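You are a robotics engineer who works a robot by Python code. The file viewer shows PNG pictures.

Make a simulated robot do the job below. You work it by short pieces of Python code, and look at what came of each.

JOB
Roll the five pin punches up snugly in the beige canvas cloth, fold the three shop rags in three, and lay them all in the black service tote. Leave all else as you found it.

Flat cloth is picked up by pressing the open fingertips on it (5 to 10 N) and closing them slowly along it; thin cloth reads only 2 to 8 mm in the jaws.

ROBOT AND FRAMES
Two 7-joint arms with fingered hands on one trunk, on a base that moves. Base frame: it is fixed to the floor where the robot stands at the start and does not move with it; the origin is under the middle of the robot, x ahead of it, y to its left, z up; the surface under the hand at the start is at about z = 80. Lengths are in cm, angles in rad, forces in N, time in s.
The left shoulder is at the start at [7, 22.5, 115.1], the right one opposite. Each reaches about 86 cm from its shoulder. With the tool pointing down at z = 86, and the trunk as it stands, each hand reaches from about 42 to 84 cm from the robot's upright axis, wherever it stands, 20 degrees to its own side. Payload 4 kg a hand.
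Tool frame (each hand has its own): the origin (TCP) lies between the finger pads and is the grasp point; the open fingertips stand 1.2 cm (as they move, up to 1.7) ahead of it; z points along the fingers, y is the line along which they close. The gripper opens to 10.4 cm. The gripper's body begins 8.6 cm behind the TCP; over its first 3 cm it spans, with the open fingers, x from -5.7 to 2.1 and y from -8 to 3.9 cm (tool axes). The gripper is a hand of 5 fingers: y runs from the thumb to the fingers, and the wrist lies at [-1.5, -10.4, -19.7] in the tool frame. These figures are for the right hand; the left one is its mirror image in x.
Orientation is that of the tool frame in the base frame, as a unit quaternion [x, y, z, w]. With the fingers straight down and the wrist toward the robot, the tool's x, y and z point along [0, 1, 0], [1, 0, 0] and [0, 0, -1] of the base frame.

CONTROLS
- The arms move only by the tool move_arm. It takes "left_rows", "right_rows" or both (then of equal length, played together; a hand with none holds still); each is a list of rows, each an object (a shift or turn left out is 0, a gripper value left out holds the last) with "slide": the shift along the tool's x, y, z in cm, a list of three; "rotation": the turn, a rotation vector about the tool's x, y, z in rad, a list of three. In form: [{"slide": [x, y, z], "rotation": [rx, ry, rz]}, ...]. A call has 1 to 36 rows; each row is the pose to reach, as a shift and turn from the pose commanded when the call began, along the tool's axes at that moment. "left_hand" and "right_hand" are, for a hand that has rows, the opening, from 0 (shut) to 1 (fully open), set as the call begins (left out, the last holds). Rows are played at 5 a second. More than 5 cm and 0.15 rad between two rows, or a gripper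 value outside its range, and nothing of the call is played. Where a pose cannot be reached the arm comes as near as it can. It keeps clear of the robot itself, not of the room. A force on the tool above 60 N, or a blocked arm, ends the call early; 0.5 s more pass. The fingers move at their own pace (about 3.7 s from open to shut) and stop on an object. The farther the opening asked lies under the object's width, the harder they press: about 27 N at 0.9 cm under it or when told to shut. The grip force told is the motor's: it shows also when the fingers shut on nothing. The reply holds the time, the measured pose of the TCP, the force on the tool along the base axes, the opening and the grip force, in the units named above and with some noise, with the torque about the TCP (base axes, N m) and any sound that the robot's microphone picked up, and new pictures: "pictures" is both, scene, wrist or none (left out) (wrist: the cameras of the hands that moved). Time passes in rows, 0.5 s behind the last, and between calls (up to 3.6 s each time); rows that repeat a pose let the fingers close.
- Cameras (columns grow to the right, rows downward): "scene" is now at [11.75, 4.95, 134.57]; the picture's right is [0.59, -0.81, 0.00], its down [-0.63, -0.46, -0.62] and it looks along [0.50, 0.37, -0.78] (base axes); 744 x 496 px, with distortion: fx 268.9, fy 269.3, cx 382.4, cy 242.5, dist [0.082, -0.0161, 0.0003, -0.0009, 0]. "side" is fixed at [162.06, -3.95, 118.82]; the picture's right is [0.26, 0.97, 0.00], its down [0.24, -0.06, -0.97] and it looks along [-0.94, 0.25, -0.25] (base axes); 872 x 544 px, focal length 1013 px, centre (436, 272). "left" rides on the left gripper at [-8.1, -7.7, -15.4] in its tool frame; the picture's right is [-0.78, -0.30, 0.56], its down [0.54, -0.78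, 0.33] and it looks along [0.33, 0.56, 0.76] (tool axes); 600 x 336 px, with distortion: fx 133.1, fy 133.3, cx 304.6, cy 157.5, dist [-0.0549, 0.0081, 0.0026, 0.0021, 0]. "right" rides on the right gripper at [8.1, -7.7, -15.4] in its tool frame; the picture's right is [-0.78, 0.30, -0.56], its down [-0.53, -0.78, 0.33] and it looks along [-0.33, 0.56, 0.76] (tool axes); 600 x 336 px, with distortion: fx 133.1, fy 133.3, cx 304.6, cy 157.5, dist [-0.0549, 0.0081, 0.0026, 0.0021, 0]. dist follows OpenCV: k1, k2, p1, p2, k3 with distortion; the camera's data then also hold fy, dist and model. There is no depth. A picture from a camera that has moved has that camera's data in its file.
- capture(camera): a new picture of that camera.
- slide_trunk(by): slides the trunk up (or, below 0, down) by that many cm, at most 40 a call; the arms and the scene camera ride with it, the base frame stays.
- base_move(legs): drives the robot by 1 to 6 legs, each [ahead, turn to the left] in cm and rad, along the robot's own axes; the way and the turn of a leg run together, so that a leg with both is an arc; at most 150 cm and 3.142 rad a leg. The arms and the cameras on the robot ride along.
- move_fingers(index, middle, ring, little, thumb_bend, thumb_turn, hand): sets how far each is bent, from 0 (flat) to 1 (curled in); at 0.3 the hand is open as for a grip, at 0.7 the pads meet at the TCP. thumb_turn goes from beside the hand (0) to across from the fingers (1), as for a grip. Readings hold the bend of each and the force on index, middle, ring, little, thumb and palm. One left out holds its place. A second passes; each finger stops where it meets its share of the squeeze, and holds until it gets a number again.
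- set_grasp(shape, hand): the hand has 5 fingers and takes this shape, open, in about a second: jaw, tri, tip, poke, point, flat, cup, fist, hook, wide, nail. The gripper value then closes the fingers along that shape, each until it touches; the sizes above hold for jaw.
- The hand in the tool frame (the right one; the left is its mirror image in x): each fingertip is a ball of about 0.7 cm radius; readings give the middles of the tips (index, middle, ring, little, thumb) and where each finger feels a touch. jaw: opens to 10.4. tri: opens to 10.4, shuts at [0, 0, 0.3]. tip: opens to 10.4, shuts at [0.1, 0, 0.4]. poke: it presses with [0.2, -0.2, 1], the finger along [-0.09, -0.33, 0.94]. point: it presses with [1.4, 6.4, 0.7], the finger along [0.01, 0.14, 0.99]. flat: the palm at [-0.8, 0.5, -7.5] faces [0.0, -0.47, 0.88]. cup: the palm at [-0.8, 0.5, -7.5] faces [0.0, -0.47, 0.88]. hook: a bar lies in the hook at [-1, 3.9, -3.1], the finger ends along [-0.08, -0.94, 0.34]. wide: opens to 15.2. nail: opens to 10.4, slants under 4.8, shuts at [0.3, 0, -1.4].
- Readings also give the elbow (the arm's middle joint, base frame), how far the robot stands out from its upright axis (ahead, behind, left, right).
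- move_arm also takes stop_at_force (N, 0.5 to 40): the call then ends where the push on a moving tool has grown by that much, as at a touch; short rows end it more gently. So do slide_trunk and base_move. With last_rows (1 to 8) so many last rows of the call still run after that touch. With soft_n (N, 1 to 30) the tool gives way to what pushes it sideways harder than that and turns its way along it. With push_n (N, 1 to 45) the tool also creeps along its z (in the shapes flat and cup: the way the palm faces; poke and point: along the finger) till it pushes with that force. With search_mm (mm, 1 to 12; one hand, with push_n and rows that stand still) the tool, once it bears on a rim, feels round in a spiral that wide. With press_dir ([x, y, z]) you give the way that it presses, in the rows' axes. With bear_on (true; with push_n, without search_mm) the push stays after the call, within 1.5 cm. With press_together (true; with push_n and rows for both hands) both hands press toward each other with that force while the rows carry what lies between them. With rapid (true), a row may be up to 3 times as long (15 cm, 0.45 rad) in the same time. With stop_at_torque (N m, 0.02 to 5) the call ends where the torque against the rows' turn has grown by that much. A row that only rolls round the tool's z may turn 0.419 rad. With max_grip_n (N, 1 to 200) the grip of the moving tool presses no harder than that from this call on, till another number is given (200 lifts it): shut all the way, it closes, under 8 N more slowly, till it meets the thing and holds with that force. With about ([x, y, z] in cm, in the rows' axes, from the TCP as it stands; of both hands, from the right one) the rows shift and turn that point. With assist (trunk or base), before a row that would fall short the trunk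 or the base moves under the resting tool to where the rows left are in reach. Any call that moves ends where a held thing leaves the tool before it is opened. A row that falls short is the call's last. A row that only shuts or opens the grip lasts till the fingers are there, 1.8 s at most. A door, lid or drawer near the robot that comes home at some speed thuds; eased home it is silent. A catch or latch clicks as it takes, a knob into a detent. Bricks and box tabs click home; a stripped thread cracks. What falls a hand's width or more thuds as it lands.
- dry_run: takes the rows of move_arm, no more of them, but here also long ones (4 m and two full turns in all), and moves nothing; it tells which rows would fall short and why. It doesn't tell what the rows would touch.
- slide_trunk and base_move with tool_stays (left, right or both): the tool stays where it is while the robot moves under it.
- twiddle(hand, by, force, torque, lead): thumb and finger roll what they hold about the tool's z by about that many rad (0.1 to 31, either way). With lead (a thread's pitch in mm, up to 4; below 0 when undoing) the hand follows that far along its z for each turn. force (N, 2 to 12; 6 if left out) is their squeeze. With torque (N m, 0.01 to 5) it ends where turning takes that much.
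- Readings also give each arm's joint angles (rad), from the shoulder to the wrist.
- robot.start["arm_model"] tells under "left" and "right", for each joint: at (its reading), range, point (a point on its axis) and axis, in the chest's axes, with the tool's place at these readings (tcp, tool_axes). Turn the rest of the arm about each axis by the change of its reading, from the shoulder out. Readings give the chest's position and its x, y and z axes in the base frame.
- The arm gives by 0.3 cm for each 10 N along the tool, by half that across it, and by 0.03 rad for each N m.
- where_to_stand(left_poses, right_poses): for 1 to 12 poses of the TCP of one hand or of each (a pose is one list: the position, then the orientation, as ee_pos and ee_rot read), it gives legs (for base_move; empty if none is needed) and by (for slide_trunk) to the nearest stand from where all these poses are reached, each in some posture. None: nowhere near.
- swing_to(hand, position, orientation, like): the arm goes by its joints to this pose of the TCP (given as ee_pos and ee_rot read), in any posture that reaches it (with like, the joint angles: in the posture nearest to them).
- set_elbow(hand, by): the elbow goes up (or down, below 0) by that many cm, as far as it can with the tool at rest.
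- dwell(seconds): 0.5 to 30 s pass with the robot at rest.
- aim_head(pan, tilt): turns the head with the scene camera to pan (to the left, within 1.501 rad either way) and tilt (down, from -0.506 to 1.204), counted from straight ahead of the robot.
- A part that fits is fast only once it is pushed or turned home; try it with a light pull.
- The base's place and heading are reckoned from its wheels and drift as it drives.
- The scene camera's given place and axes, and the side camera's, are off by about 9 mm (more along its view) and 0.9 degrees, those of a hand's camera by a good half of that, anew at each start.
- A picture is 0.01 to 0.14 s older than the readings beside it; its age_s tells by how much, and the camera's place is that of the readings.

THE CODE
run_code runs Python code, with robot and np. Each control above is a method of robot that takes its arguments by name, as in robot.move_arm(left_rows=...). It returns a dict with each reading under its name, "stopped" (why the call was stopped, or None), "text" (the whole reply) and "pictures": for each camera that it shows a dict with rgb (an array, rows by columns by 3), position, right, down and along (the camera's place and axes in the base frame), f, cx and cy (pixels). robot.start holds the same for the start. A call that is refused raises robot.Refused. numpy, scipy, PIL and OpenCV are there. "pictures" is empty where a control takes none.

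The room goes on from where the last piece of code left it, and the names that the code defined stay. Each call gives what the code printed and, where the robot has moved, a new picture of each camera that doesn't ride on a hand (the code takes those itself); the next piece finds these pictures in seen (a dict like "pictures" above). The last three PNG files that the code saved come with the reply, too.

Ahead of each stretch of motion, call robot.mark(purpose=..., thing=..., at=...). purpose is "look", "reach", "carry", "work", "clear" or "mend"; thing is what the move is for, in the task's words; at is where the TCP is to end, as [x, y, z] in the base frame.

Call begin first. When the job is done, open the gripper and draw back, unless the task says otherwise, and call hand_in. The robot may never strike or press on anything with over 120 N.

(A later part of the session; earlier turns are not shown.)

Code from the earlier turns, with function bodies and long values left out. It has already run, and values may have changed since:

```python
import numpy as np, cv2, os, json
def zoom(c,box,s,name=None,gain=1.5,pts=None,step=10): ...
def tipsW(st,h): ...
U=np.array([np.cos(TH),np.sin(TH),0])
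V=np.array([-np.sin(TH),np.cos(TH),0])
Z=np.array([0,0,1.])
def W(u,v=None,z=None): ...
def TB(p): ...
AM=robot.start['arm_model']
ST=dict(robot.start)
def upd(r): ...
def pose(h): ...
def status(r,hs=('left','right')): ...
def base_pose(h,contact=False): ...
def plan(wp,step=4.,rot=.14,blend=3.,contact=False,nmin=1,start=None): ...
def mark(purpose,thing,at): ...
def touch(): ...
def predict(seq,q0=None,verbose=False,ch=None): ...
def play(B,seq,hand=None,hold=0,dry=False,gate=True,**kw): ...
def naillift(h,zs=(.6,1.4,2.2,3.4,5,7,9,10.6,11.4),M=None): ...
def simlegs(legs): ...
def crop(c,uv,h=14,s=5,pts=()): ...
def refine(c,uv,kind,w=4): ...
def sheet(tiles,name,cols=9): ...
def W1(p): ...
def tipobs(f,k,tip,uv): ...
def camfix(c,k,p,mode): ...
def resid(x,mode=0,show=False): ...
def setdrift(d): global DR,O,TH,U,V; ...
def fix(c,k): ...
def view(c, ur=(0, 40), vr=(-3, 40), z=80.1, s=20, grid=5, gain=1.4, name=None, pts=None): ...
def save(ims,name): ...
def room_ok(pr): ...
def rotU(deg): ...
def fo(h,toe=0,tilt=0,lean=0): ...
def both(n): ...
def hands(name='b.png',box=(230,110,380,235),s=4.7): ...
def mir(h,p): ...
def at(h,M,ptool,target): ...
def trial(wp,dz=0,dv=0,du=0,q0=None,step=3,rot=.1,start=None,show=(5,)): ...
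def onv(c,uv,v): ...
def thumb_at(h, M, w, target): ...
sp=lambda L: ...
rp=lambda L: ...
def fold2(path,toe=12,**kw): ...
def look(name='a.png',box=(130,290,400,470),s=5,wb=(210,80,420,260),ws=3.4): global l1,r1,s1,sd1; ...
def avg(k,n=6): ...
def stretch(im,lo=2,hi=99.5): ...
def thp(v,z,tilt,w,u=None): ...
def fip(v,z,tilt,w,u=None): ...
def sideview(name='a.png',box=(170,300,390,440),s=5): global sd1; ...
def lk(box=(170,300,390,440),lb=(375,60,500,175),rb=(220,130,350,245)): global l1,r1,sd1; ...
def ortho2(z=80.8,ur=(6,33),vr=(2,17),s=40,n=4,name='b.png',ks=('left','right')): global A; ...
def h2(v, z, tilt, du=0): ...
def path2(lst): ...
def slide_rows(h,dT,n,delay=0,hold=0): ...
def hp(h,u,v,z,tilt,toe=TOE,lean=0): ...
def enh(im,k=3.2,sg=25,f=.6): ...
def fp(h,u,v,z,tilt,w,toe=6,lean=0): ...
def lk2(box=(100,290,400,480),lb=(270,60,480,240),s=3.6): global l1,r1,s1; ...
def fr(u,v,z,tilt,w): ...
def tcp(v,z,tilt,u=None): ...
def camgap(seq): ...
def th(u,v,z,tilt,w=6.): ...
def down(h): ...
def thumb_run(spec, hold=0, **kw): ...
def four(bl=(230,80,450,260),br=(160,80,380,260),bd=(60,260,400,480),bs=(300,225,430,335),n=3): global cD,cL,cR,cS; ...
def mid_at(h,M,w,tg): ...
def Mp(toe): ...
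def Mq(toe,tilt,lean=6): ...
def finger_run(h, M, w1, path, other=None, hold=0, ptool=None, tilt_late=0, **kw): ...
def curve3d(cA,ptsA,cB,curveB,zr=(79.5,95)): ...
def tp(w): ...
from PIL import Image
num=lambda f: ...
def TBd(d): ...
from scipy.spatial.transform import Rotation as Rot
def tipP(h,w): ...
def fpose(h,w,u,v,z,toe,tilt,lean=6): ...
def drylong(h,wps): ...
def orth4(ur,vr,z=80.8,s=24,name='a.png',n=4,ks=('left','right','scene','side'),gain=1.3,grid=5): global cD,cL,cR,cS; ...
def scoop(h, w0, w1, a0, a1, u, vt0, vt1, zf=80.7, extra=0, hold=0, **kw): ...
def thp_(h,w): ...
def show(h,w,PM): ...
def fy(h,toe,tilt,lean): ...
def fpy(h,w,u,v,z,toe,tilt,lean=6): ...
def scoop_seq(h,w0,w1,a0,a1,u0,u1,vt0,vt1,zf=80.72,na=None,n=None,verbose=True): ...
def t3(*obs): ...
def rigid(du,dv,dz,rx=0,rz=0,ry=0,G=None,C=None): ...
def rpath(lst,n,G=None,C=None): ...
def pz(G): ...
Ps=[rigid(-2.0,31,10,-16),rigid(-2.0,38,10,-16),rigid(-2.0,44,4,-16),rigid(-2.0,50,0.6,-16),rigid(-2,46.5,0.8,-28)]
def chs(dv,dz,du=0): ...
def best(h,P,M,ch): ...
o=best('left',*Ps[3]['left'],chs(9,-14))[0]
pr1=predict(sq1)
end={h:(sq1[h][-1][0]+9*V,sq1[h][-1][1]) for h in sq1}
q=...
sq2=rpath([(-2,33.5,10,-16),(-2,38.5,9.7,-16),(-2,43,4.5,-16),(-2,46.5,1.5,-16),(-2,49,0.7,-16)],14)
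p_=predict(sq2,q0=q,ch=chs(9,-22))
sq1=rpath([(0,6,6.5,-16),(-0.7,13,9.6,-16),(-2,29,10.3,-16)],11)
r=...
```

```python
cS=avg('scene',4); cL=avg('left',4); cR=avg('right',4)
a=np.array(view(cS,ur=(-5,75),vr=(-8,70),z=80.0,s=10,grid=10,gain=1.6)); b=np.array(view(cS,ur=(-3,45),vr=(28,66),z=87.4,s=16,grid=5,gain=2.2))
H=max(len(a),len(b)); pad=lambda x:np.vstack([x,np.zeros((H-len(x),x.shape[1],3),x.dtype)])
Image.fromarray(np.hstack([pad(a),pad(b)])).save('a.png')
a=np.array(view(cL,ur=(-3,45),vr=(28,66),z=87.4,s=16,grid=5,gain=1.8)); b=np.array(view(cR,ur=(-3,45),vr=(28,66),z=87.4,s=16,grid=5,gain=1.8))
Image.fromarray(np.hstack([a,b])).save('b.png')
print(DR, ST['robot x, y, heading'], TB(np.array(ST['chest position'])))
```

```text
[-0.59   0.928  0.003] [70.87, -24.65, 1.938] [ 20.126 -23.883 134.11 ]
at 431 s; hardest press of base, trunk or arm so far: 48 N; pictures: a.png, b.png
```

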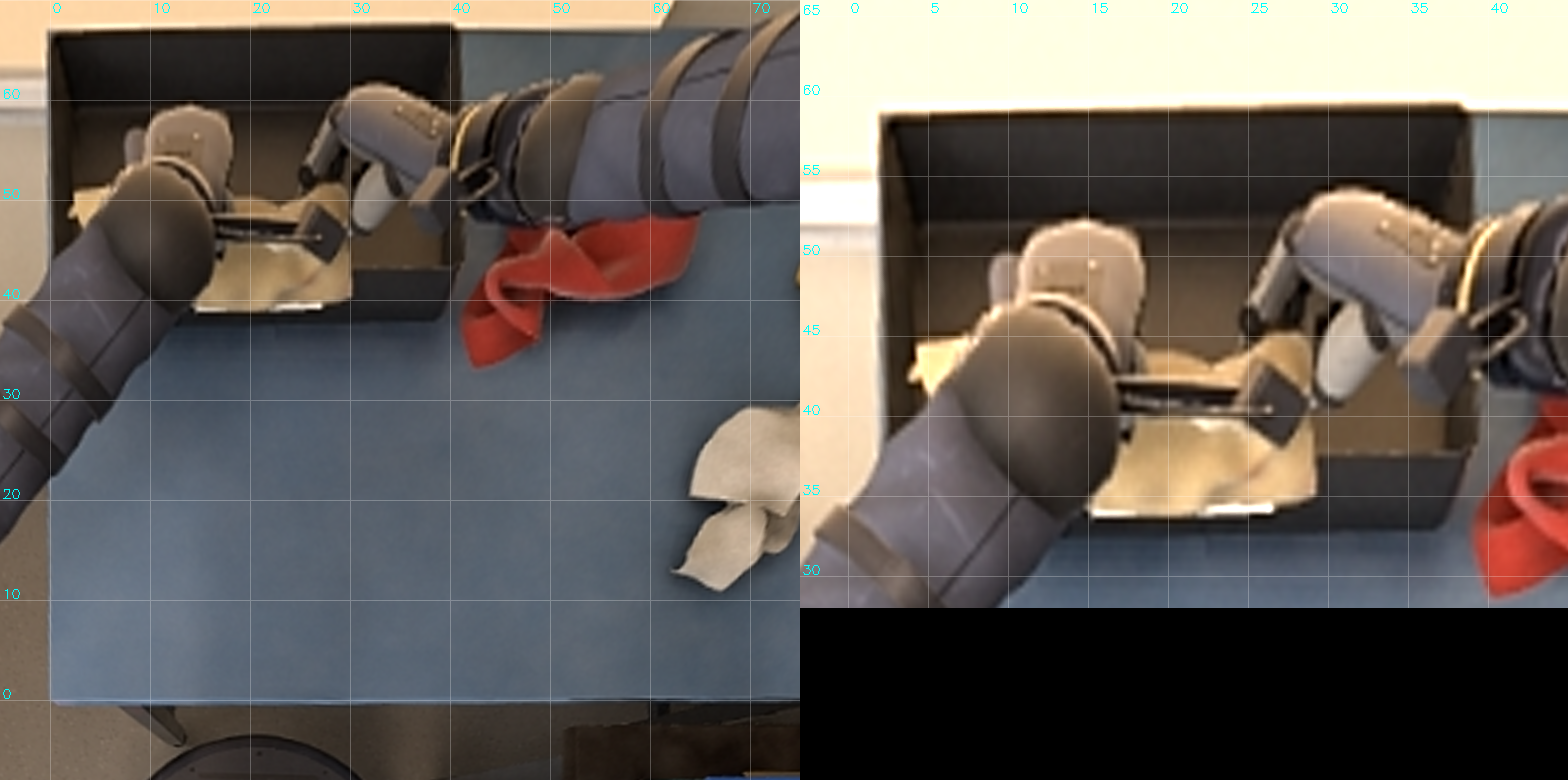

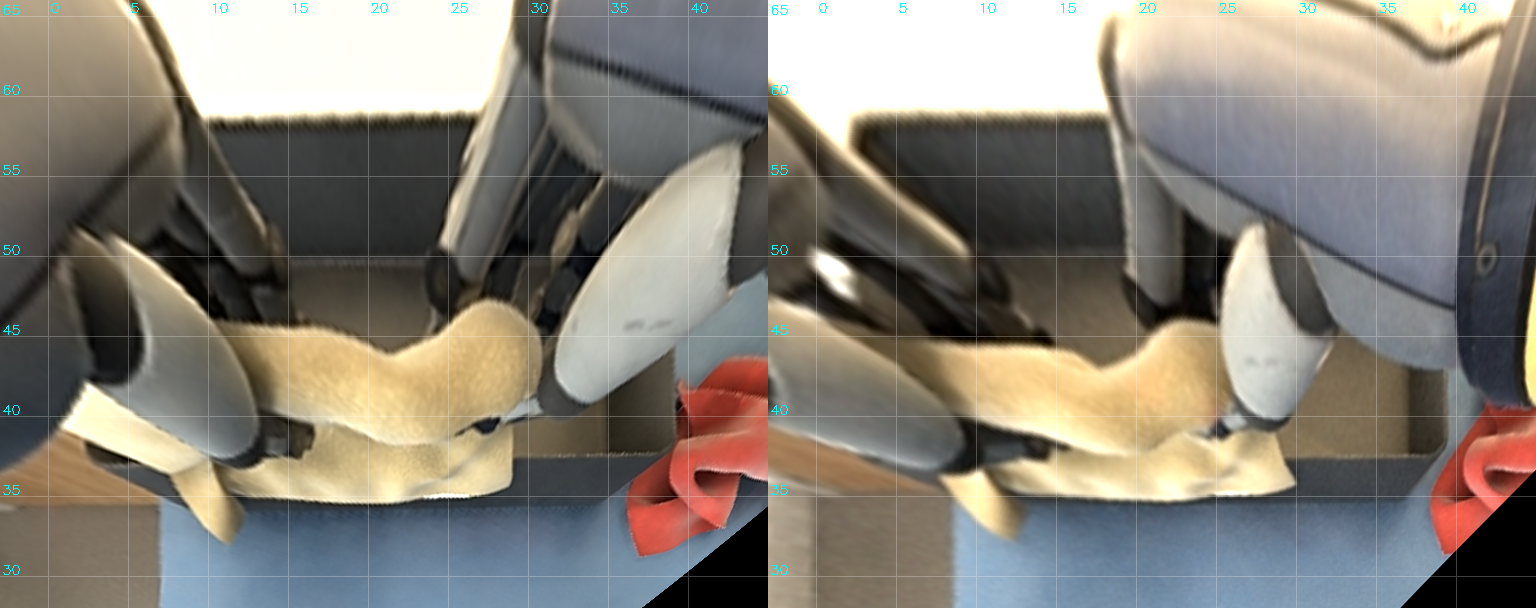

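```python
r=robot.slide_trunk(by=-19,tool_stays='both'); upd(r); status(r); print(r['text'][:200])
G1={h:base_pose(h,True) for h in ('left','right')}
C1=G1['left'][0].copy()
print({h:TB(G1[h][0]).round(2) for h in G1},{h:TB(pose(h)[0]).round(2) for h in G1})
sq2=rpath([(0,0,0,0),(0.3,3.0,-1.0,-1),(0.7,6.0,-5.0,-2),(0.9,9,-8.1,-2),(0.9,11,-9.0,-2)],12,G=G1,C=C1)
for P,M in sq2['left']: print(TB(P).round(1),end=' ')
play(G1,sq2,None,0,dry=True)
```

```text
left T [17.11 37.5  90.88] w 1.3 gf 19.9 F [0.6, -1.6, -3.6] ff [0.1, 0.0, 0.0, 0.0, 1.9, 0.1] el [-5.  6. 91.] q [ 0.71  0.15 -0.66  1.77  0.04 -1.55  0.7 ]
right T [25.68 37.57 91.32] w 0.0 gf 20.2 F [-0.4, 1.5, 1.1] ff [0.0, 0.0, 0.0, 0.0, 0.0, 0.1] el [ 55.  11. 126.] q [ 1.97  0.38 -2.56  1.51  0.97  0.28  1.47]
  | hardest press of base, trunk or arm so far: 48 N / stops so far: 1
time_s: 434.0
left_ee_pos: [44.07, 31.34, 90.88]
left_ee_rot: [-0.188, 0.977, 0.105, 0.0]
left_wrist_force: [0.6, -1.6, -3.6]
left_wrist_torque: [-0.03, -0.07, -0.16]
left_gripper_width: 1.3
left_fing
{'left': array([17.11, 37.51, 90.98]), 'right': array([25.67, 37.55, 91.29])} {'left': array([17.11, 37.5 , 90.88]), 'right': array([25.68, 37.57, 91.32])}
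[17.2 38.3 90.9] [17.3 39.2 90.6] [17.4 40.3 90.1] [17.5 41.2 89.4] [17.6 42.1 88.2] [17.7 42.9 86.8] [17.8 43.9 85.5] [17.9 44.9 84.3] [18.  45.9 83.3] [18.  46.9 82.7] [18.  47.8 82.2] [18.  48.5 82. ]  pred left n 12 err 0.0 margin 0.43 q [ 0.84  0.03 -0.66  1.12  0.06 -1.1   0.67] elbow end [-1.  9. 94.] min [-5.  7. 91.] max [-1.  9. 94.]
 pred right n 12 err 0.0 margin 0.02 q [ 1.5   0.11 -2.55  0.55  0.51  0.68  2.  ] elbow end [ 46.  15. 111.] min [ 46.  11. 111.] max [ 55.  15. 125.]
 dry: None | every row is in reach
at 434 s; hardest press of base, trunk or arm so far: 48 N; pictures: scene, side
```

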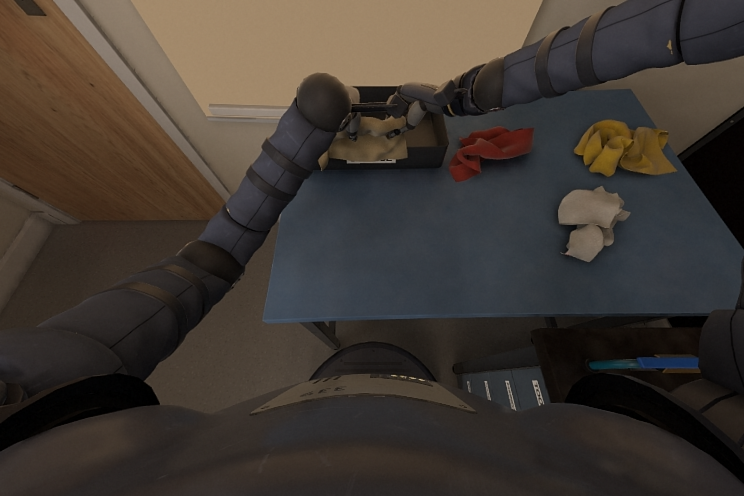

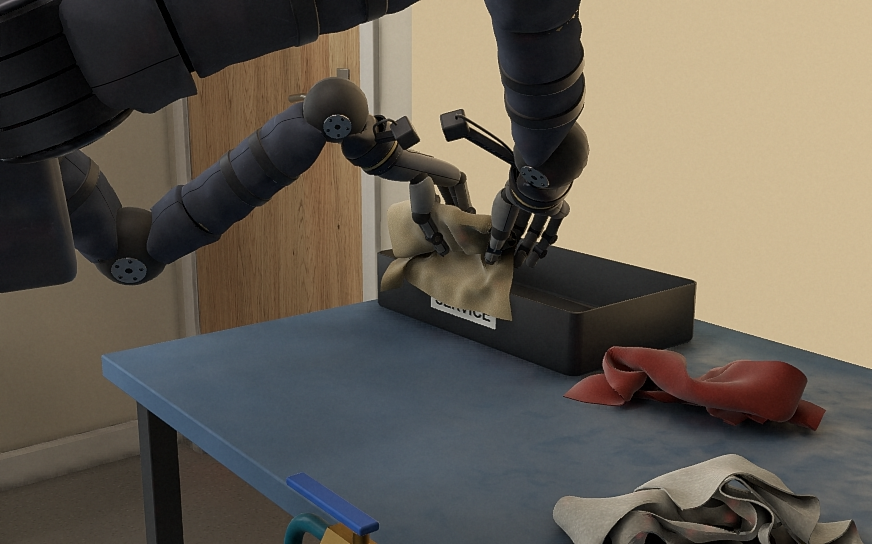

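```python
mark('carry','canvas roll with the punches',W(18,48.5,82))
r=play(G1,sq2,None,0)
for h in ('left','right'): print([TB(p).round(2) for p in tipsW(ST,h)])
four(bl=(210,70,450,260),br=(160,70,400,260),bd=(300,170,720,390),bs=(290,70,470,190))
```

```text
left T [18.02 48.42 81.88] w 1.3 gf 19.9 F [0.2, -3.3, -1.5] ff [0.1, 0.1, 0.0, 0.0, 1.9, 0.0] el [-3. 10. 95.] q [ 0.88  0.09 -0.78  1.12  0.13 -1.09  0.75]
right T [26.56 48.58 82.27] w 0.0 gf 11.8 F [0.7, 0.8, 1.6] ff [0.1, 0.1, 0.8, 0.0, 0.1, 0.0] el [ 47.  14. 110.] q [ 1.46  0.16 -2.32  0.55  0.22  0.66  2.1 ]
  | left joints allow a turn about the tool's z of: [1.396, -1.047] / right joints allow a turn about the tool's z of: [0.349, 0.0] / hardest press of base, trunk or arm so far: 48 N / stops so far: 1
[array([18.67, 49.85, 81.82]), array([16.96, 50.01, 81.71]), array([15.32, 50.19, 82.22]), array([13.79, 49.66, 83.1 ]), array([18.15, 47.68, 81.5 ])]
[array([25.3 , 49.04, 82.19]), array([26.79, 49.67, 81.63]), array([28.14, 50.74, 81.38]), array([29.95, 51.21, 81.72]), array([26.69, 48.49, 81.99])]
at 437 s; hardest press of base, trunk or arm so far: 48 N; pictures: scene, side, a.png, b.png, c.png
```

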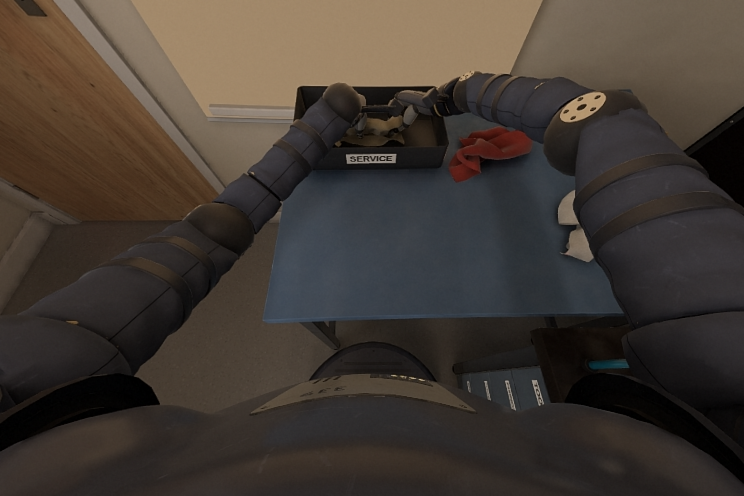

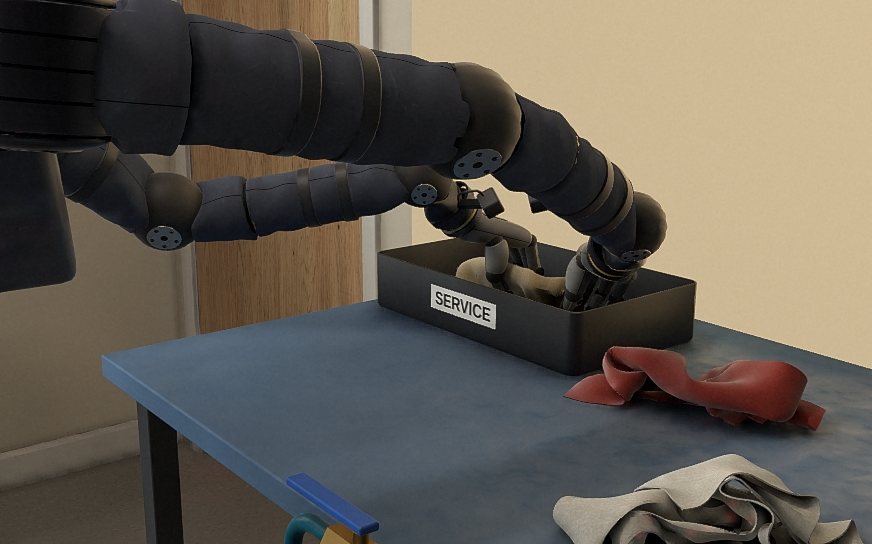

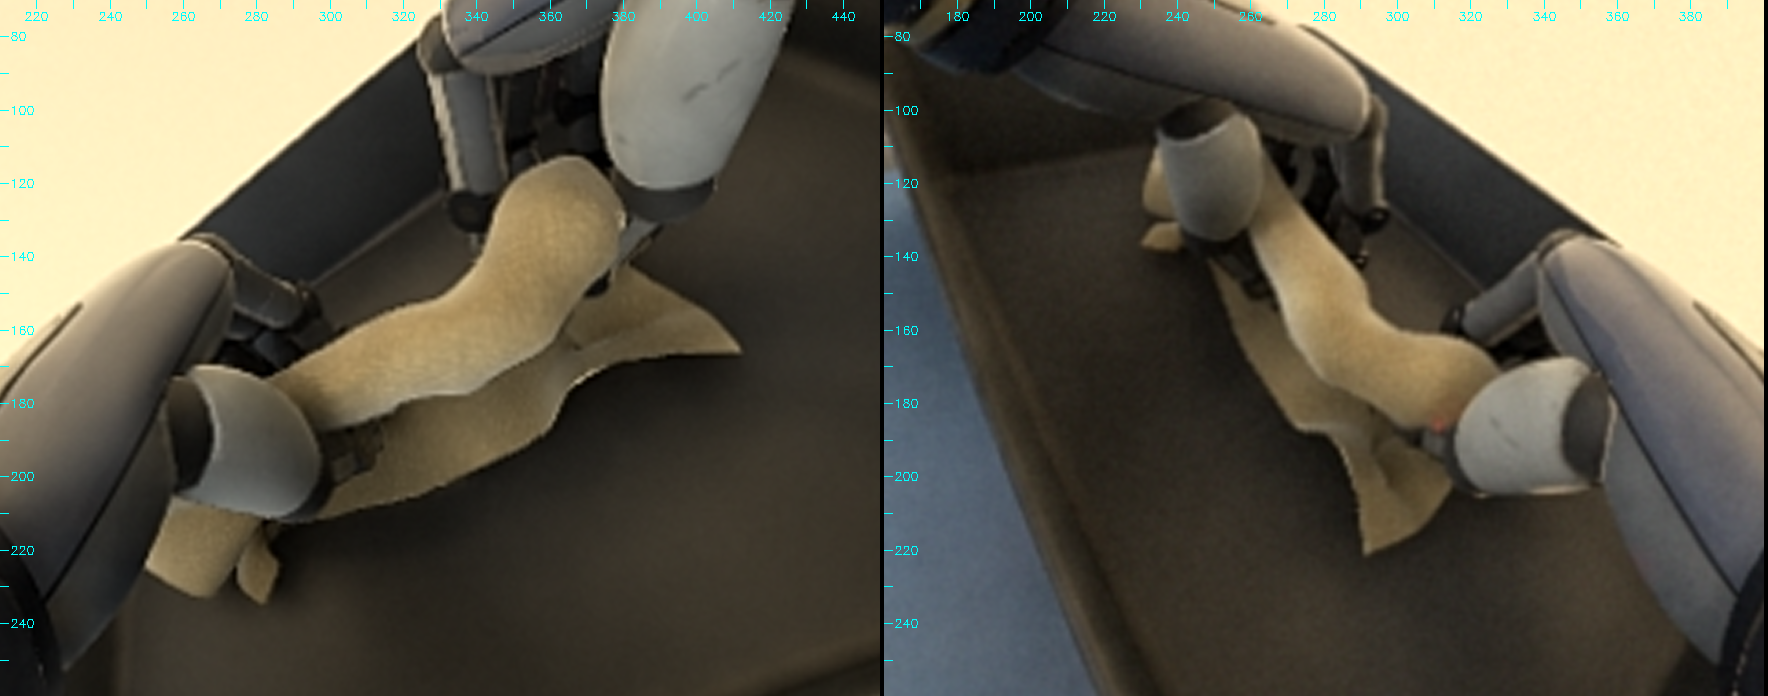

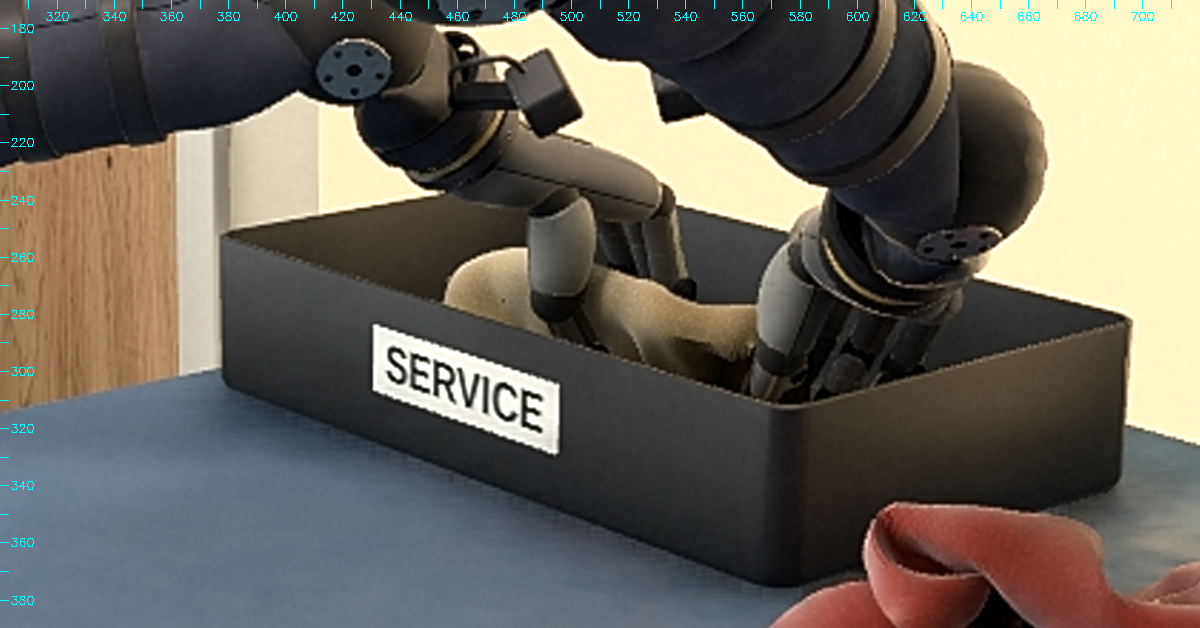

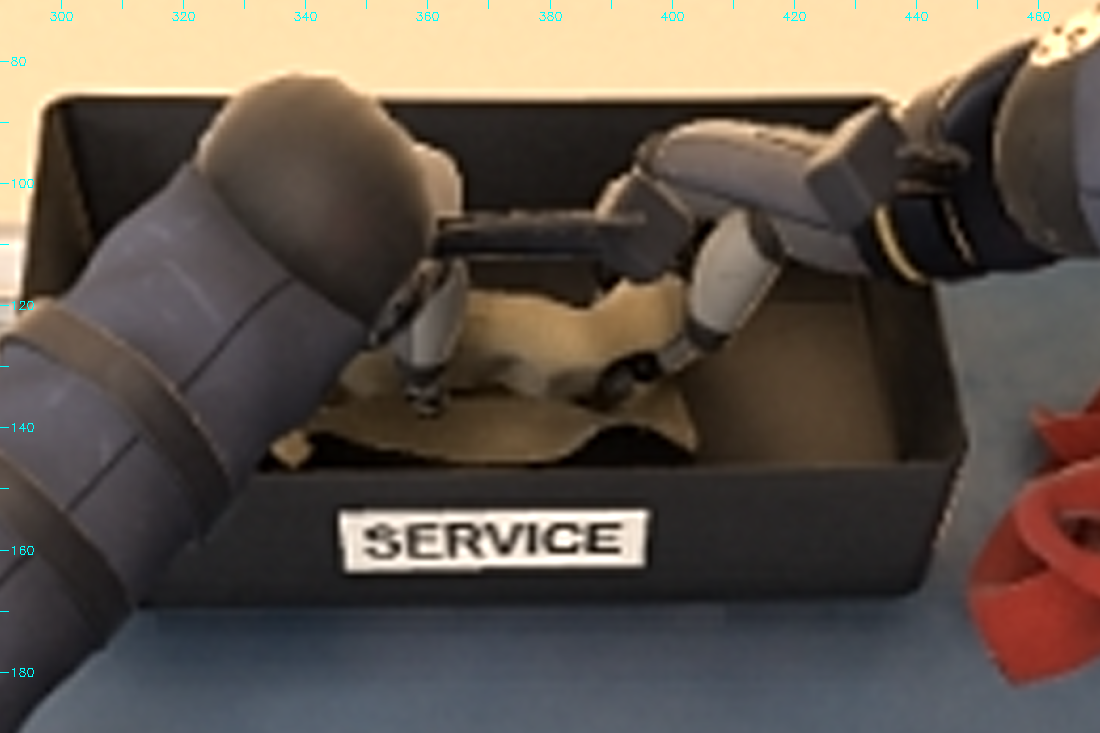

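```python
mark('clear','canvas roll with the punches',W(18,46.5,82))
GB={h:base_pose(h,True) for h in ('left','right')}
def rotU_(deg): return Rot.from_rotvec(U*np.radians(deg)).as_matrix()
seqs={'left':[],'right':[]}
wl1,wr1=5.6,4.5
for k in range(1,11):
    for h,w0,w1,dr,dz in (('left',0.3,wl1,-9,-0.08),('right',0.0,wr1,-4,0.35)):
        P0_,M0_=GB[h]
        w=min(w1,w0+0.56*k); wa=max(w,1.5 if h=='left' else 0.0)
        f=min(1,k/7); M=rotU_(dr*f)@M0_
        F0=P0_+M0_@tipP(h,1.5 if h=='left' else 0.0)
        Fk=F0+dz*f*Z
        seqs[h].append((Fk-M@tipP(h,wa),M))
for h,w in (('left',wl1),('right',wr1)): show(h,w,seqs[h][-1])
print(camgap(seqs))
play(GB,seqs,None,0,dry=True)
```

```text
left TCP [18.  46.5 82. ] mid [17.  50.  81.7] idx [18.7 50.  81.7] ring [15.3 50.1 82. ] th [18.  42.9 81.7] cam [25.4 38.4 97.6] wr [ 15.6  35.7 101.5]
right TCP [27.7 46.8 82.3] mid [26.7 49.8 81.9] idx [25.5 48.8 82.7] ring [28.1 50.8 81.5] th [29.2 44.2 81.6] cam [33.1 37.9 98.2] wr [43.3 41.4 97.4]
[6.782 6.906 7.048 7.194 7.345 7.499 7.658 7.802 7.785 7.777]
 pred left n 10 err 0.0 margin 0.46 q [ 0.92  0.07 -0.75  1.1   0.26 -1.23  0.68] elbow end [-2. 11. 96.] min [-3. 10. 96.] max [-2. 11. 97.]
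 pred right n 10 err 0.0 margin 0.21 q [ 1.5   0.21 -2.35  0.66  0.21  0.65  2.15] elbow end [ 49.  14. 112.] min [ 48.  14. 110.] max [ 49.  14. 112.]
 dry: None | every row is in reach
at 437 s; hardest press of base, trunk or arm so far: 48 N; pictures: scene, side
```

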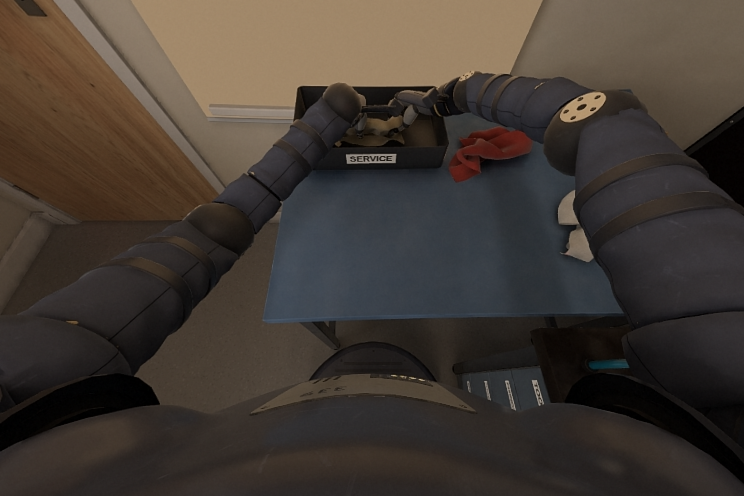

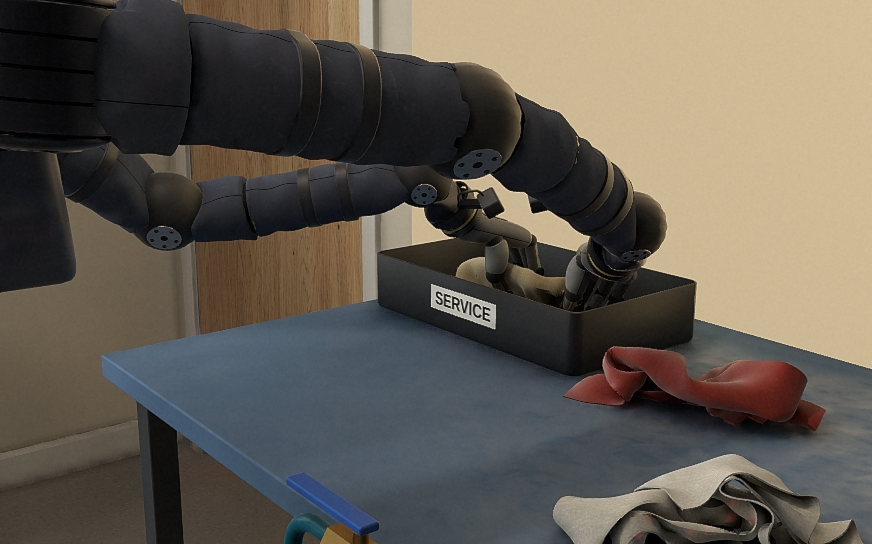

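```python
r=play(GB,seqs,{'left':wl1/10.4,'right':wr1/10.4},1)
for h in ('left','right'): print([TB(p).round(2) for p in tipsW(ST,h)])
four(bl=(210,70,450,260),br=(160,70,400,260),bd=(300,170,720,390),bs=(290,70,470,190))
```

```text
left T [17.99 46.52 81.99] w 3.22 gf 0.7 F [-2.1, 0.9, 2.6] ff [0.1, 0.1, 0.0, 0.0, 0.1, 0.0] el [-2. 11. 96.] q [ 0.92  0.07 -0.75  1.09  0.26 -1.23  0.67]
right T [27.75 46.72 82.33] w 4.52 gf 0.0 F [-0.9, 0.5, -1.6] ff [0.0, 0.0, 0.1, 0.0, 0.0, 0.0] el [ 50.  14. 110.] q [ 1.46  0.24 -2.19  0.66 -0.    0.65  2.23]
  | left joints allow a turn about the tool's z of: [1.222, -1.047] / right joints allow a turn about the tool's z of: [0.524, -0.175] / heard: thud / hardest press of base, trunk or arm so far: 48 N / stops so far: 1
[array([18.65, 48.76, 81.73]), array([16.95, 48.76, 81.6 ]), array([15.24, 48.36, 81.87]), array([13.68, 48.39, 83.05]), array([17.94, 43.82, 81.58])]
[array([25.56, 48.68, 82.75]), array([26.79, 49.69, 81.97]), array([28.01, 50.7 , 81.59]), array([29.52, 51.84, 81.98]), array([29.4 , 44.11, 81.55])]
at 442 s; hardest press of base, trunk or arm so far: 48 N; pictures: scene, side, a.png, b.png, c.png
```

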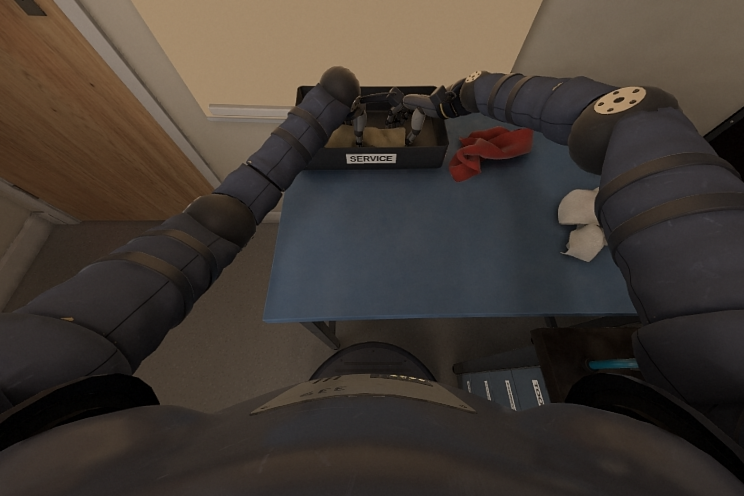

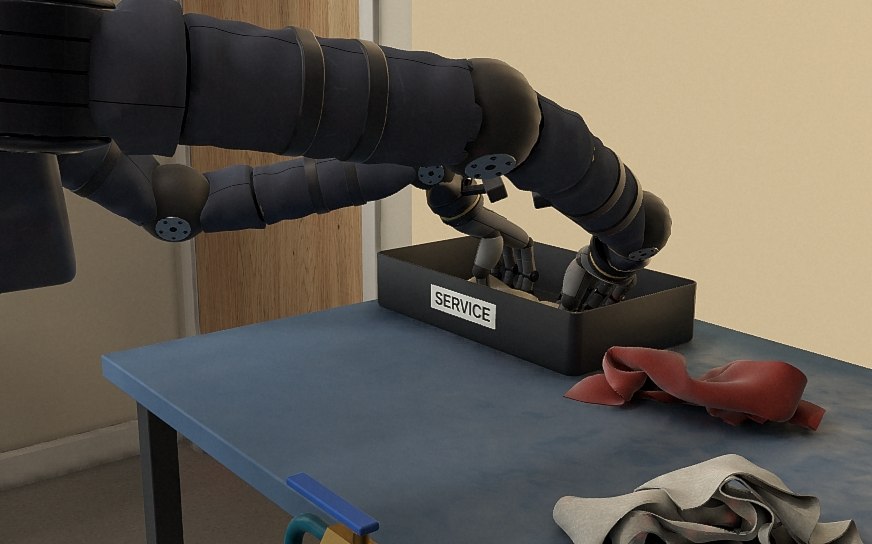

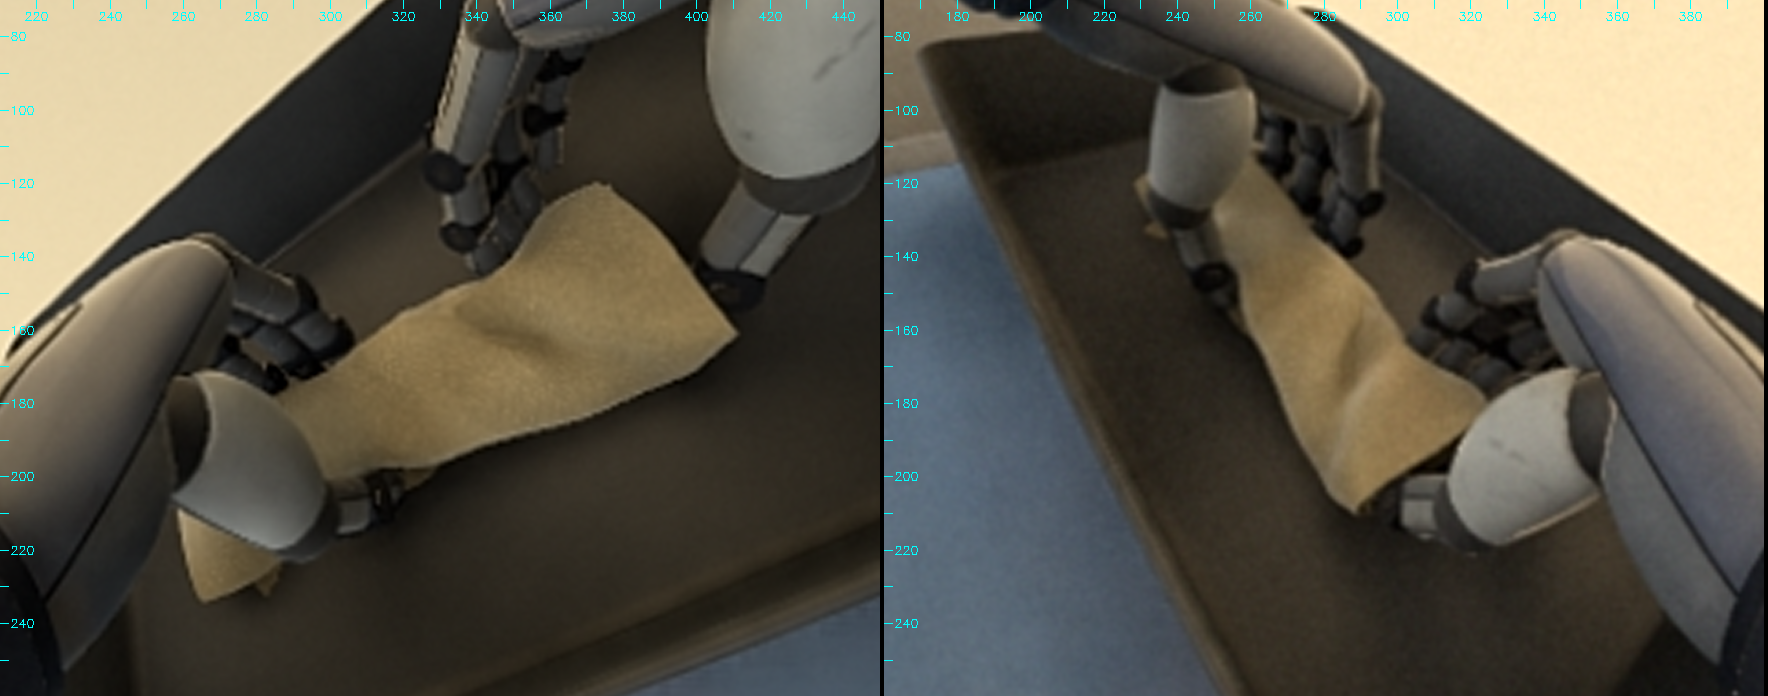

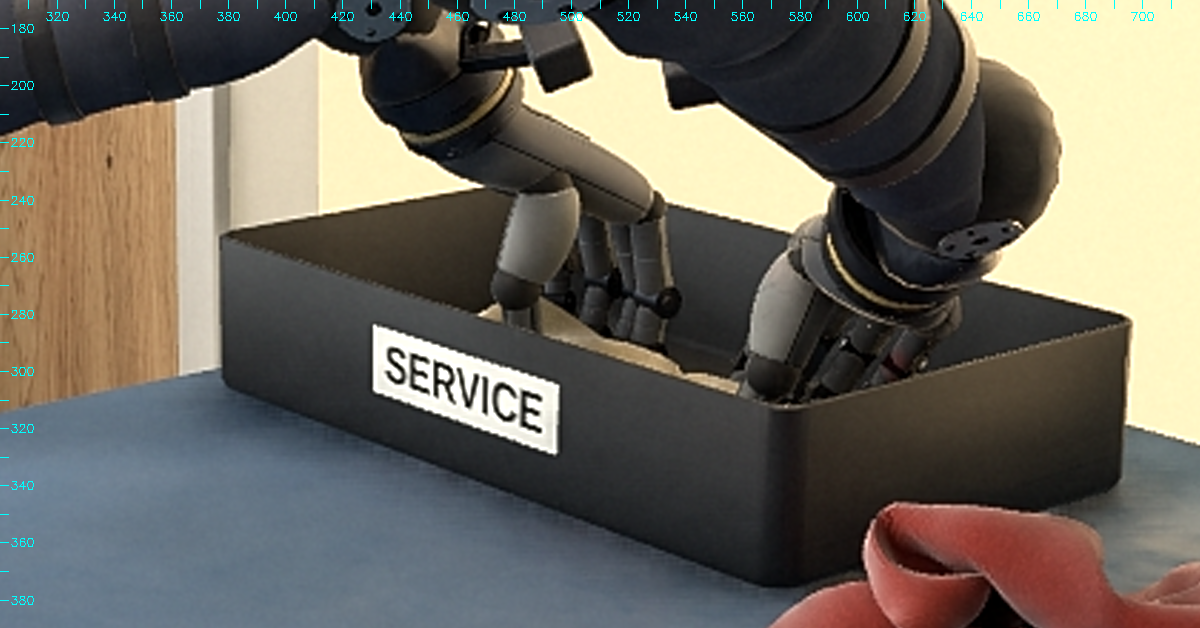

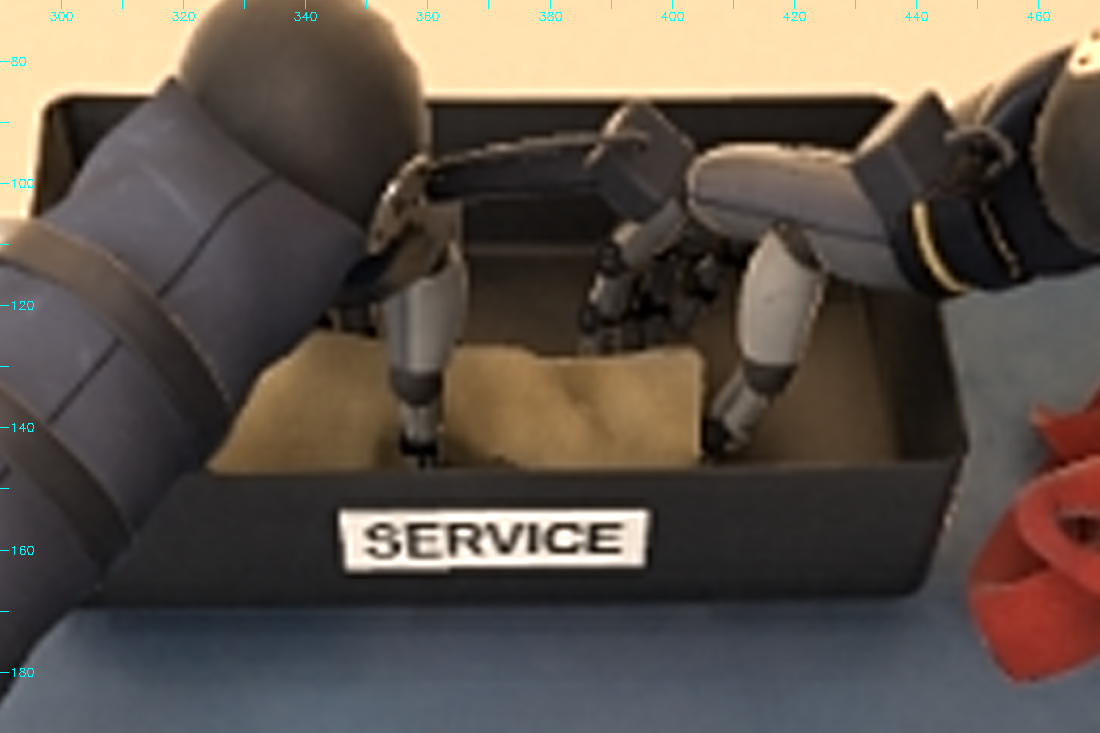

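```python
mark('clear','canvas roll with the punches',W(16,42,93))
GB={h:base_pose(h,True) for h in ('left','right')}
wl=[(GB['left'][0]+1.5*Z,GB['left'][1]),(GB['left'][0]+6*Z,GB['left'][1]),(W(14.5,44,92.5),fo('left',0,-3,6))]
wr=[(GB['right'][0]+1.5*Z+0.8*U,GB['right'][1]),(GB['right'][0]+6*Z+1.5*U,GB['right'][1]),(W(33,43,93),fy('right',25,-8,14))]
B,seq,n=plan({'left':wl,'right':wr},step=2.0,rot=0.08,contact=True)
for h in seq: seq[h]=[B[h]]+list(seq[h])
print(camgap(seq))
r=play(B,seq,{'left':7/10.4,'right':6/10.4},0)
four(bl=(230,90,470,280),br=(150,90,390,280),bd=(300,170,720,390),bs=(290,70,470,190))
```

```text
[ 7.916  8.448  8.933  9.282  9.905 10.787 11.798 12.549 12.947]
left T [14.38 43.97 92.53] w 6.96 gf 0.0 F [-0.1, 0.0, 0.1] ff [0.1, 0.1, 0.0, 0.1, 0.1, 0.1] el [-6. 11. 97.] q [ 0.94  0.19 -0.63  1.44  0.35 -1.49  0.67]
right T [32.95 43.02 93.01] w 6.0 gf 0.0 F [-1.0, -1.0, -0.4] ff [0.0, 0.0, 0.0, 0.0, 0.1, 0.1] el [ 55.  10. 127.] q [ 2.02  0.39 -2.57  1.38 -0.1   0.2   2.57]
  | left joints allow a turn about the tool's z of: [1.745, -1.571] / right joints allow a turn about the tool's z of: [0.0, -1.222] / hardest press of base, trunk or arm so far: 48 N / stops so far: 1
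at 445 s; hardest press of base, trunk or arm so far: 48 N; pictures: scene, side, a.png, b.png, c.png
```

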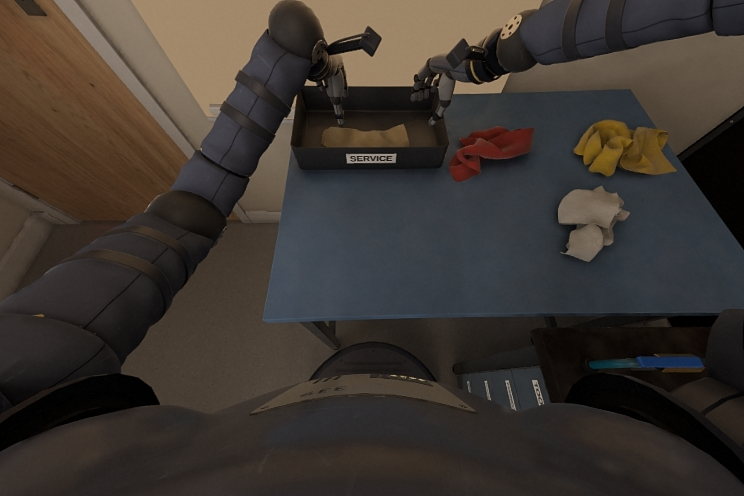

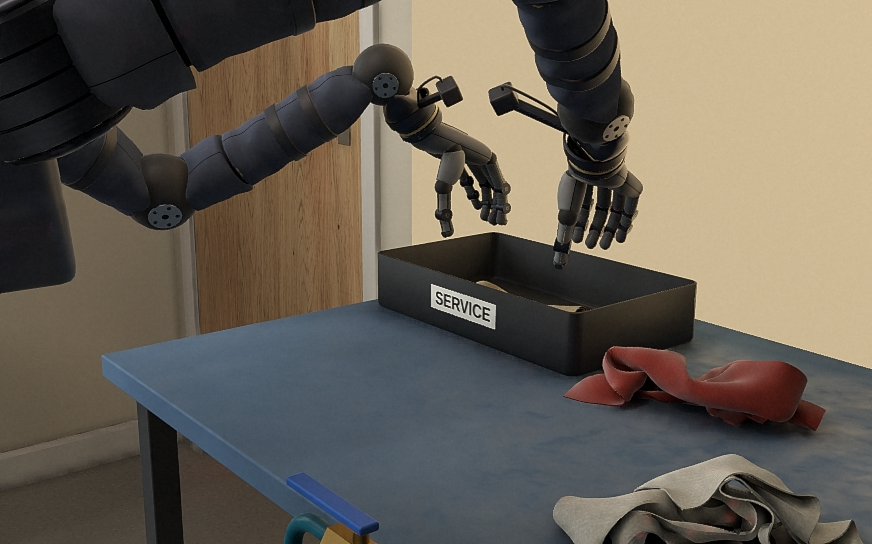

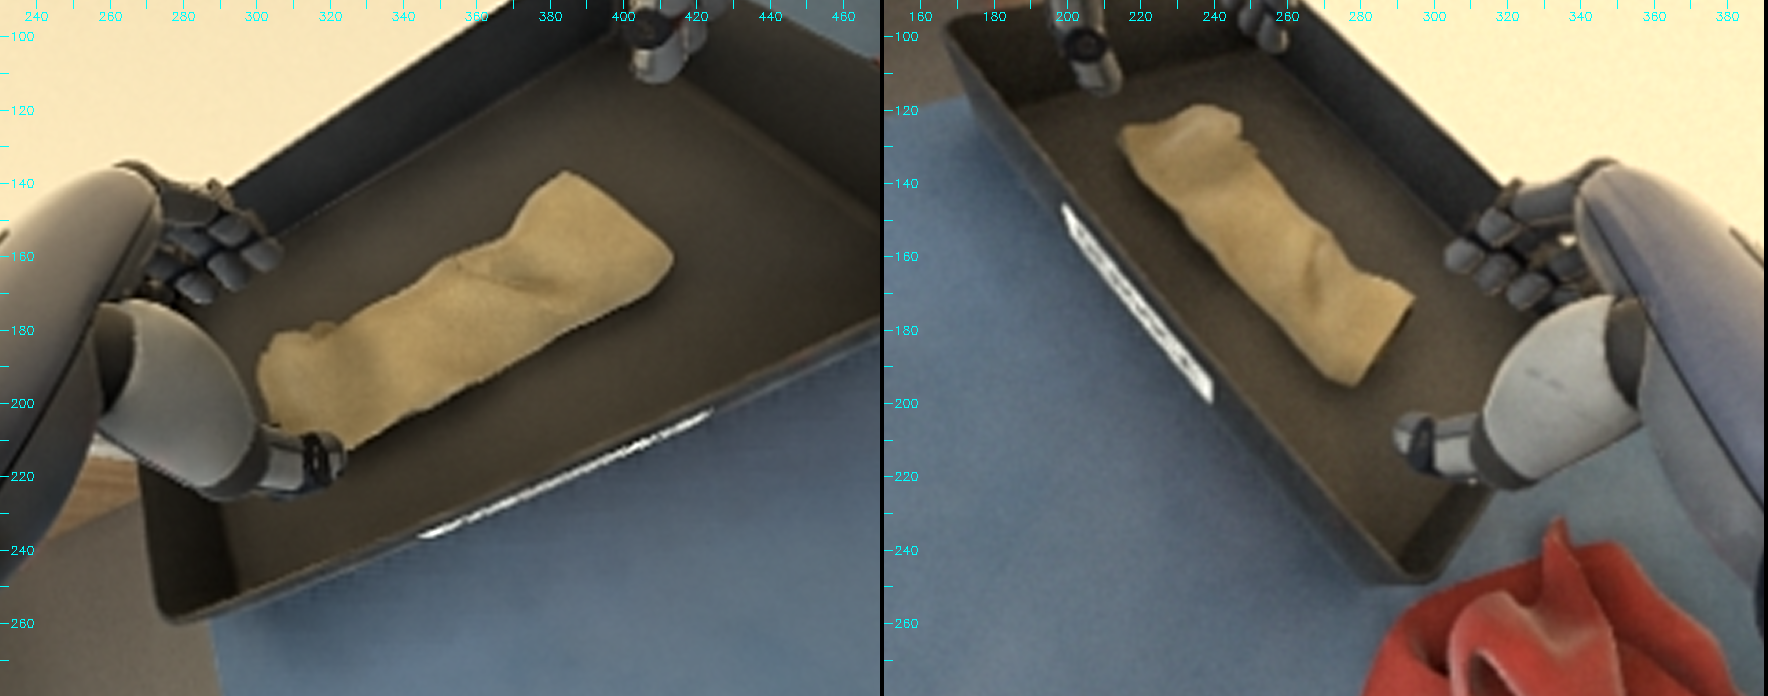

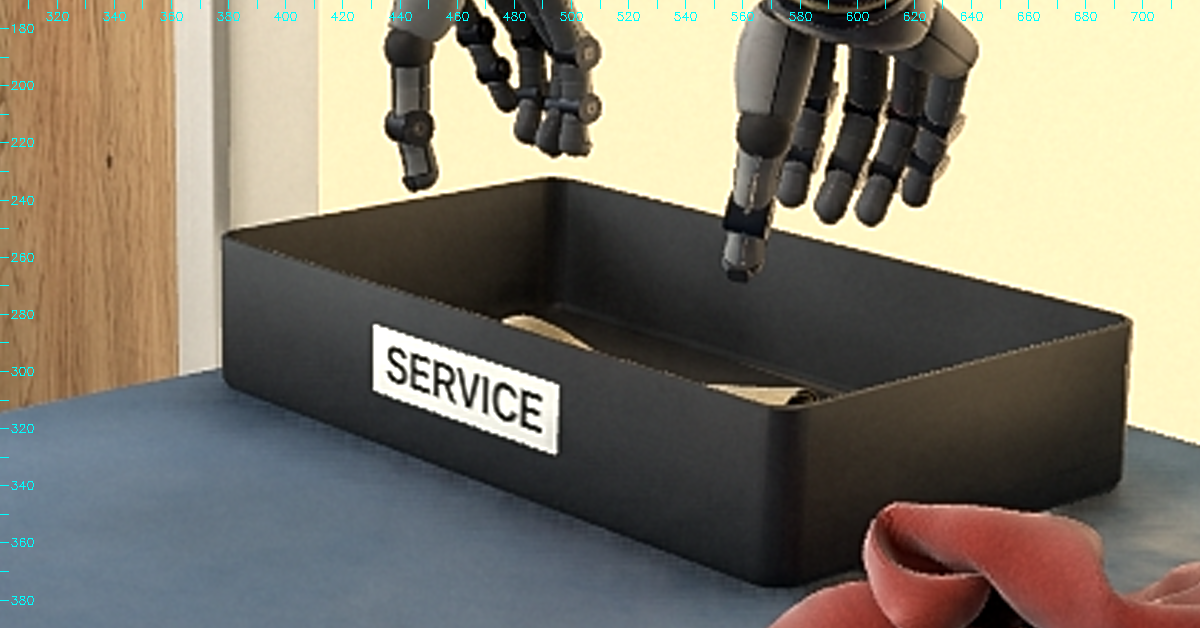

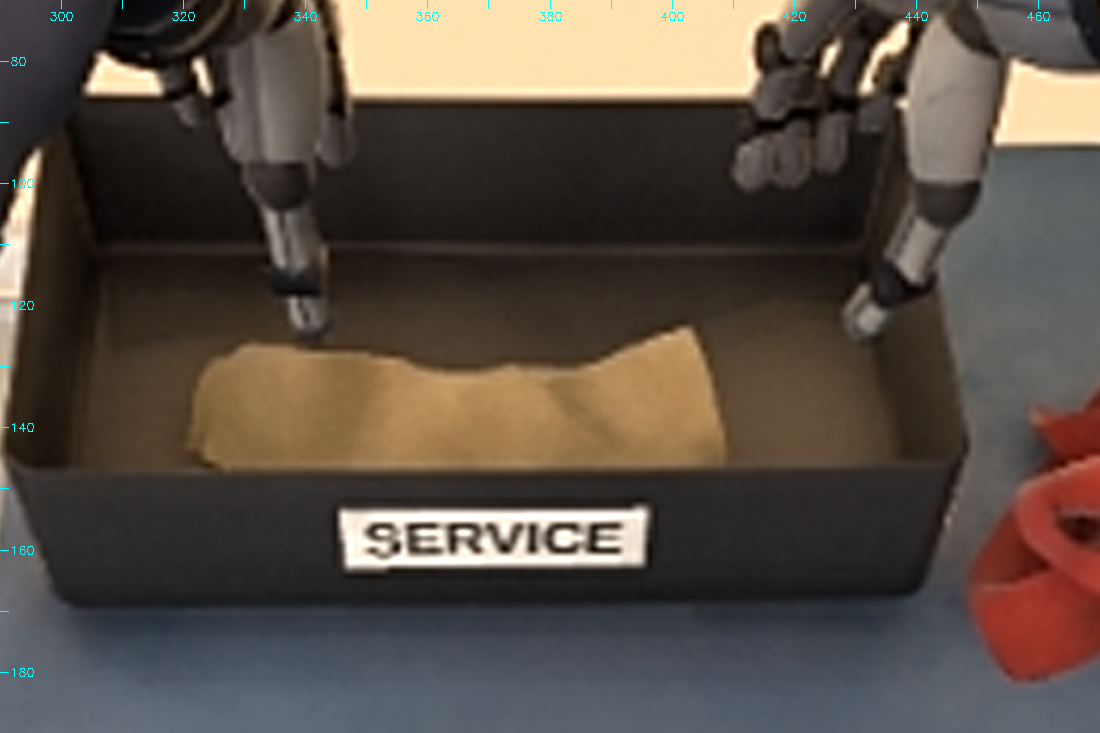

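```python
orth4((0,42),(35,61),z=81.8,s=18,gain=1.8,ks=('left','right'),n=6)
cS=avg('scene',8); cD=avg('side',8)
zoom(cS,(435,105,700,275),5.5,name='b.png',gain=1.7)
zoom(cD,(540,320,872,544),4.4,name='c.png',gain=1.5)
```

```text
at 445 s; hardest press of base, trunk or arm so far: 48 N; pictures: a.png, b.png, c.png
```

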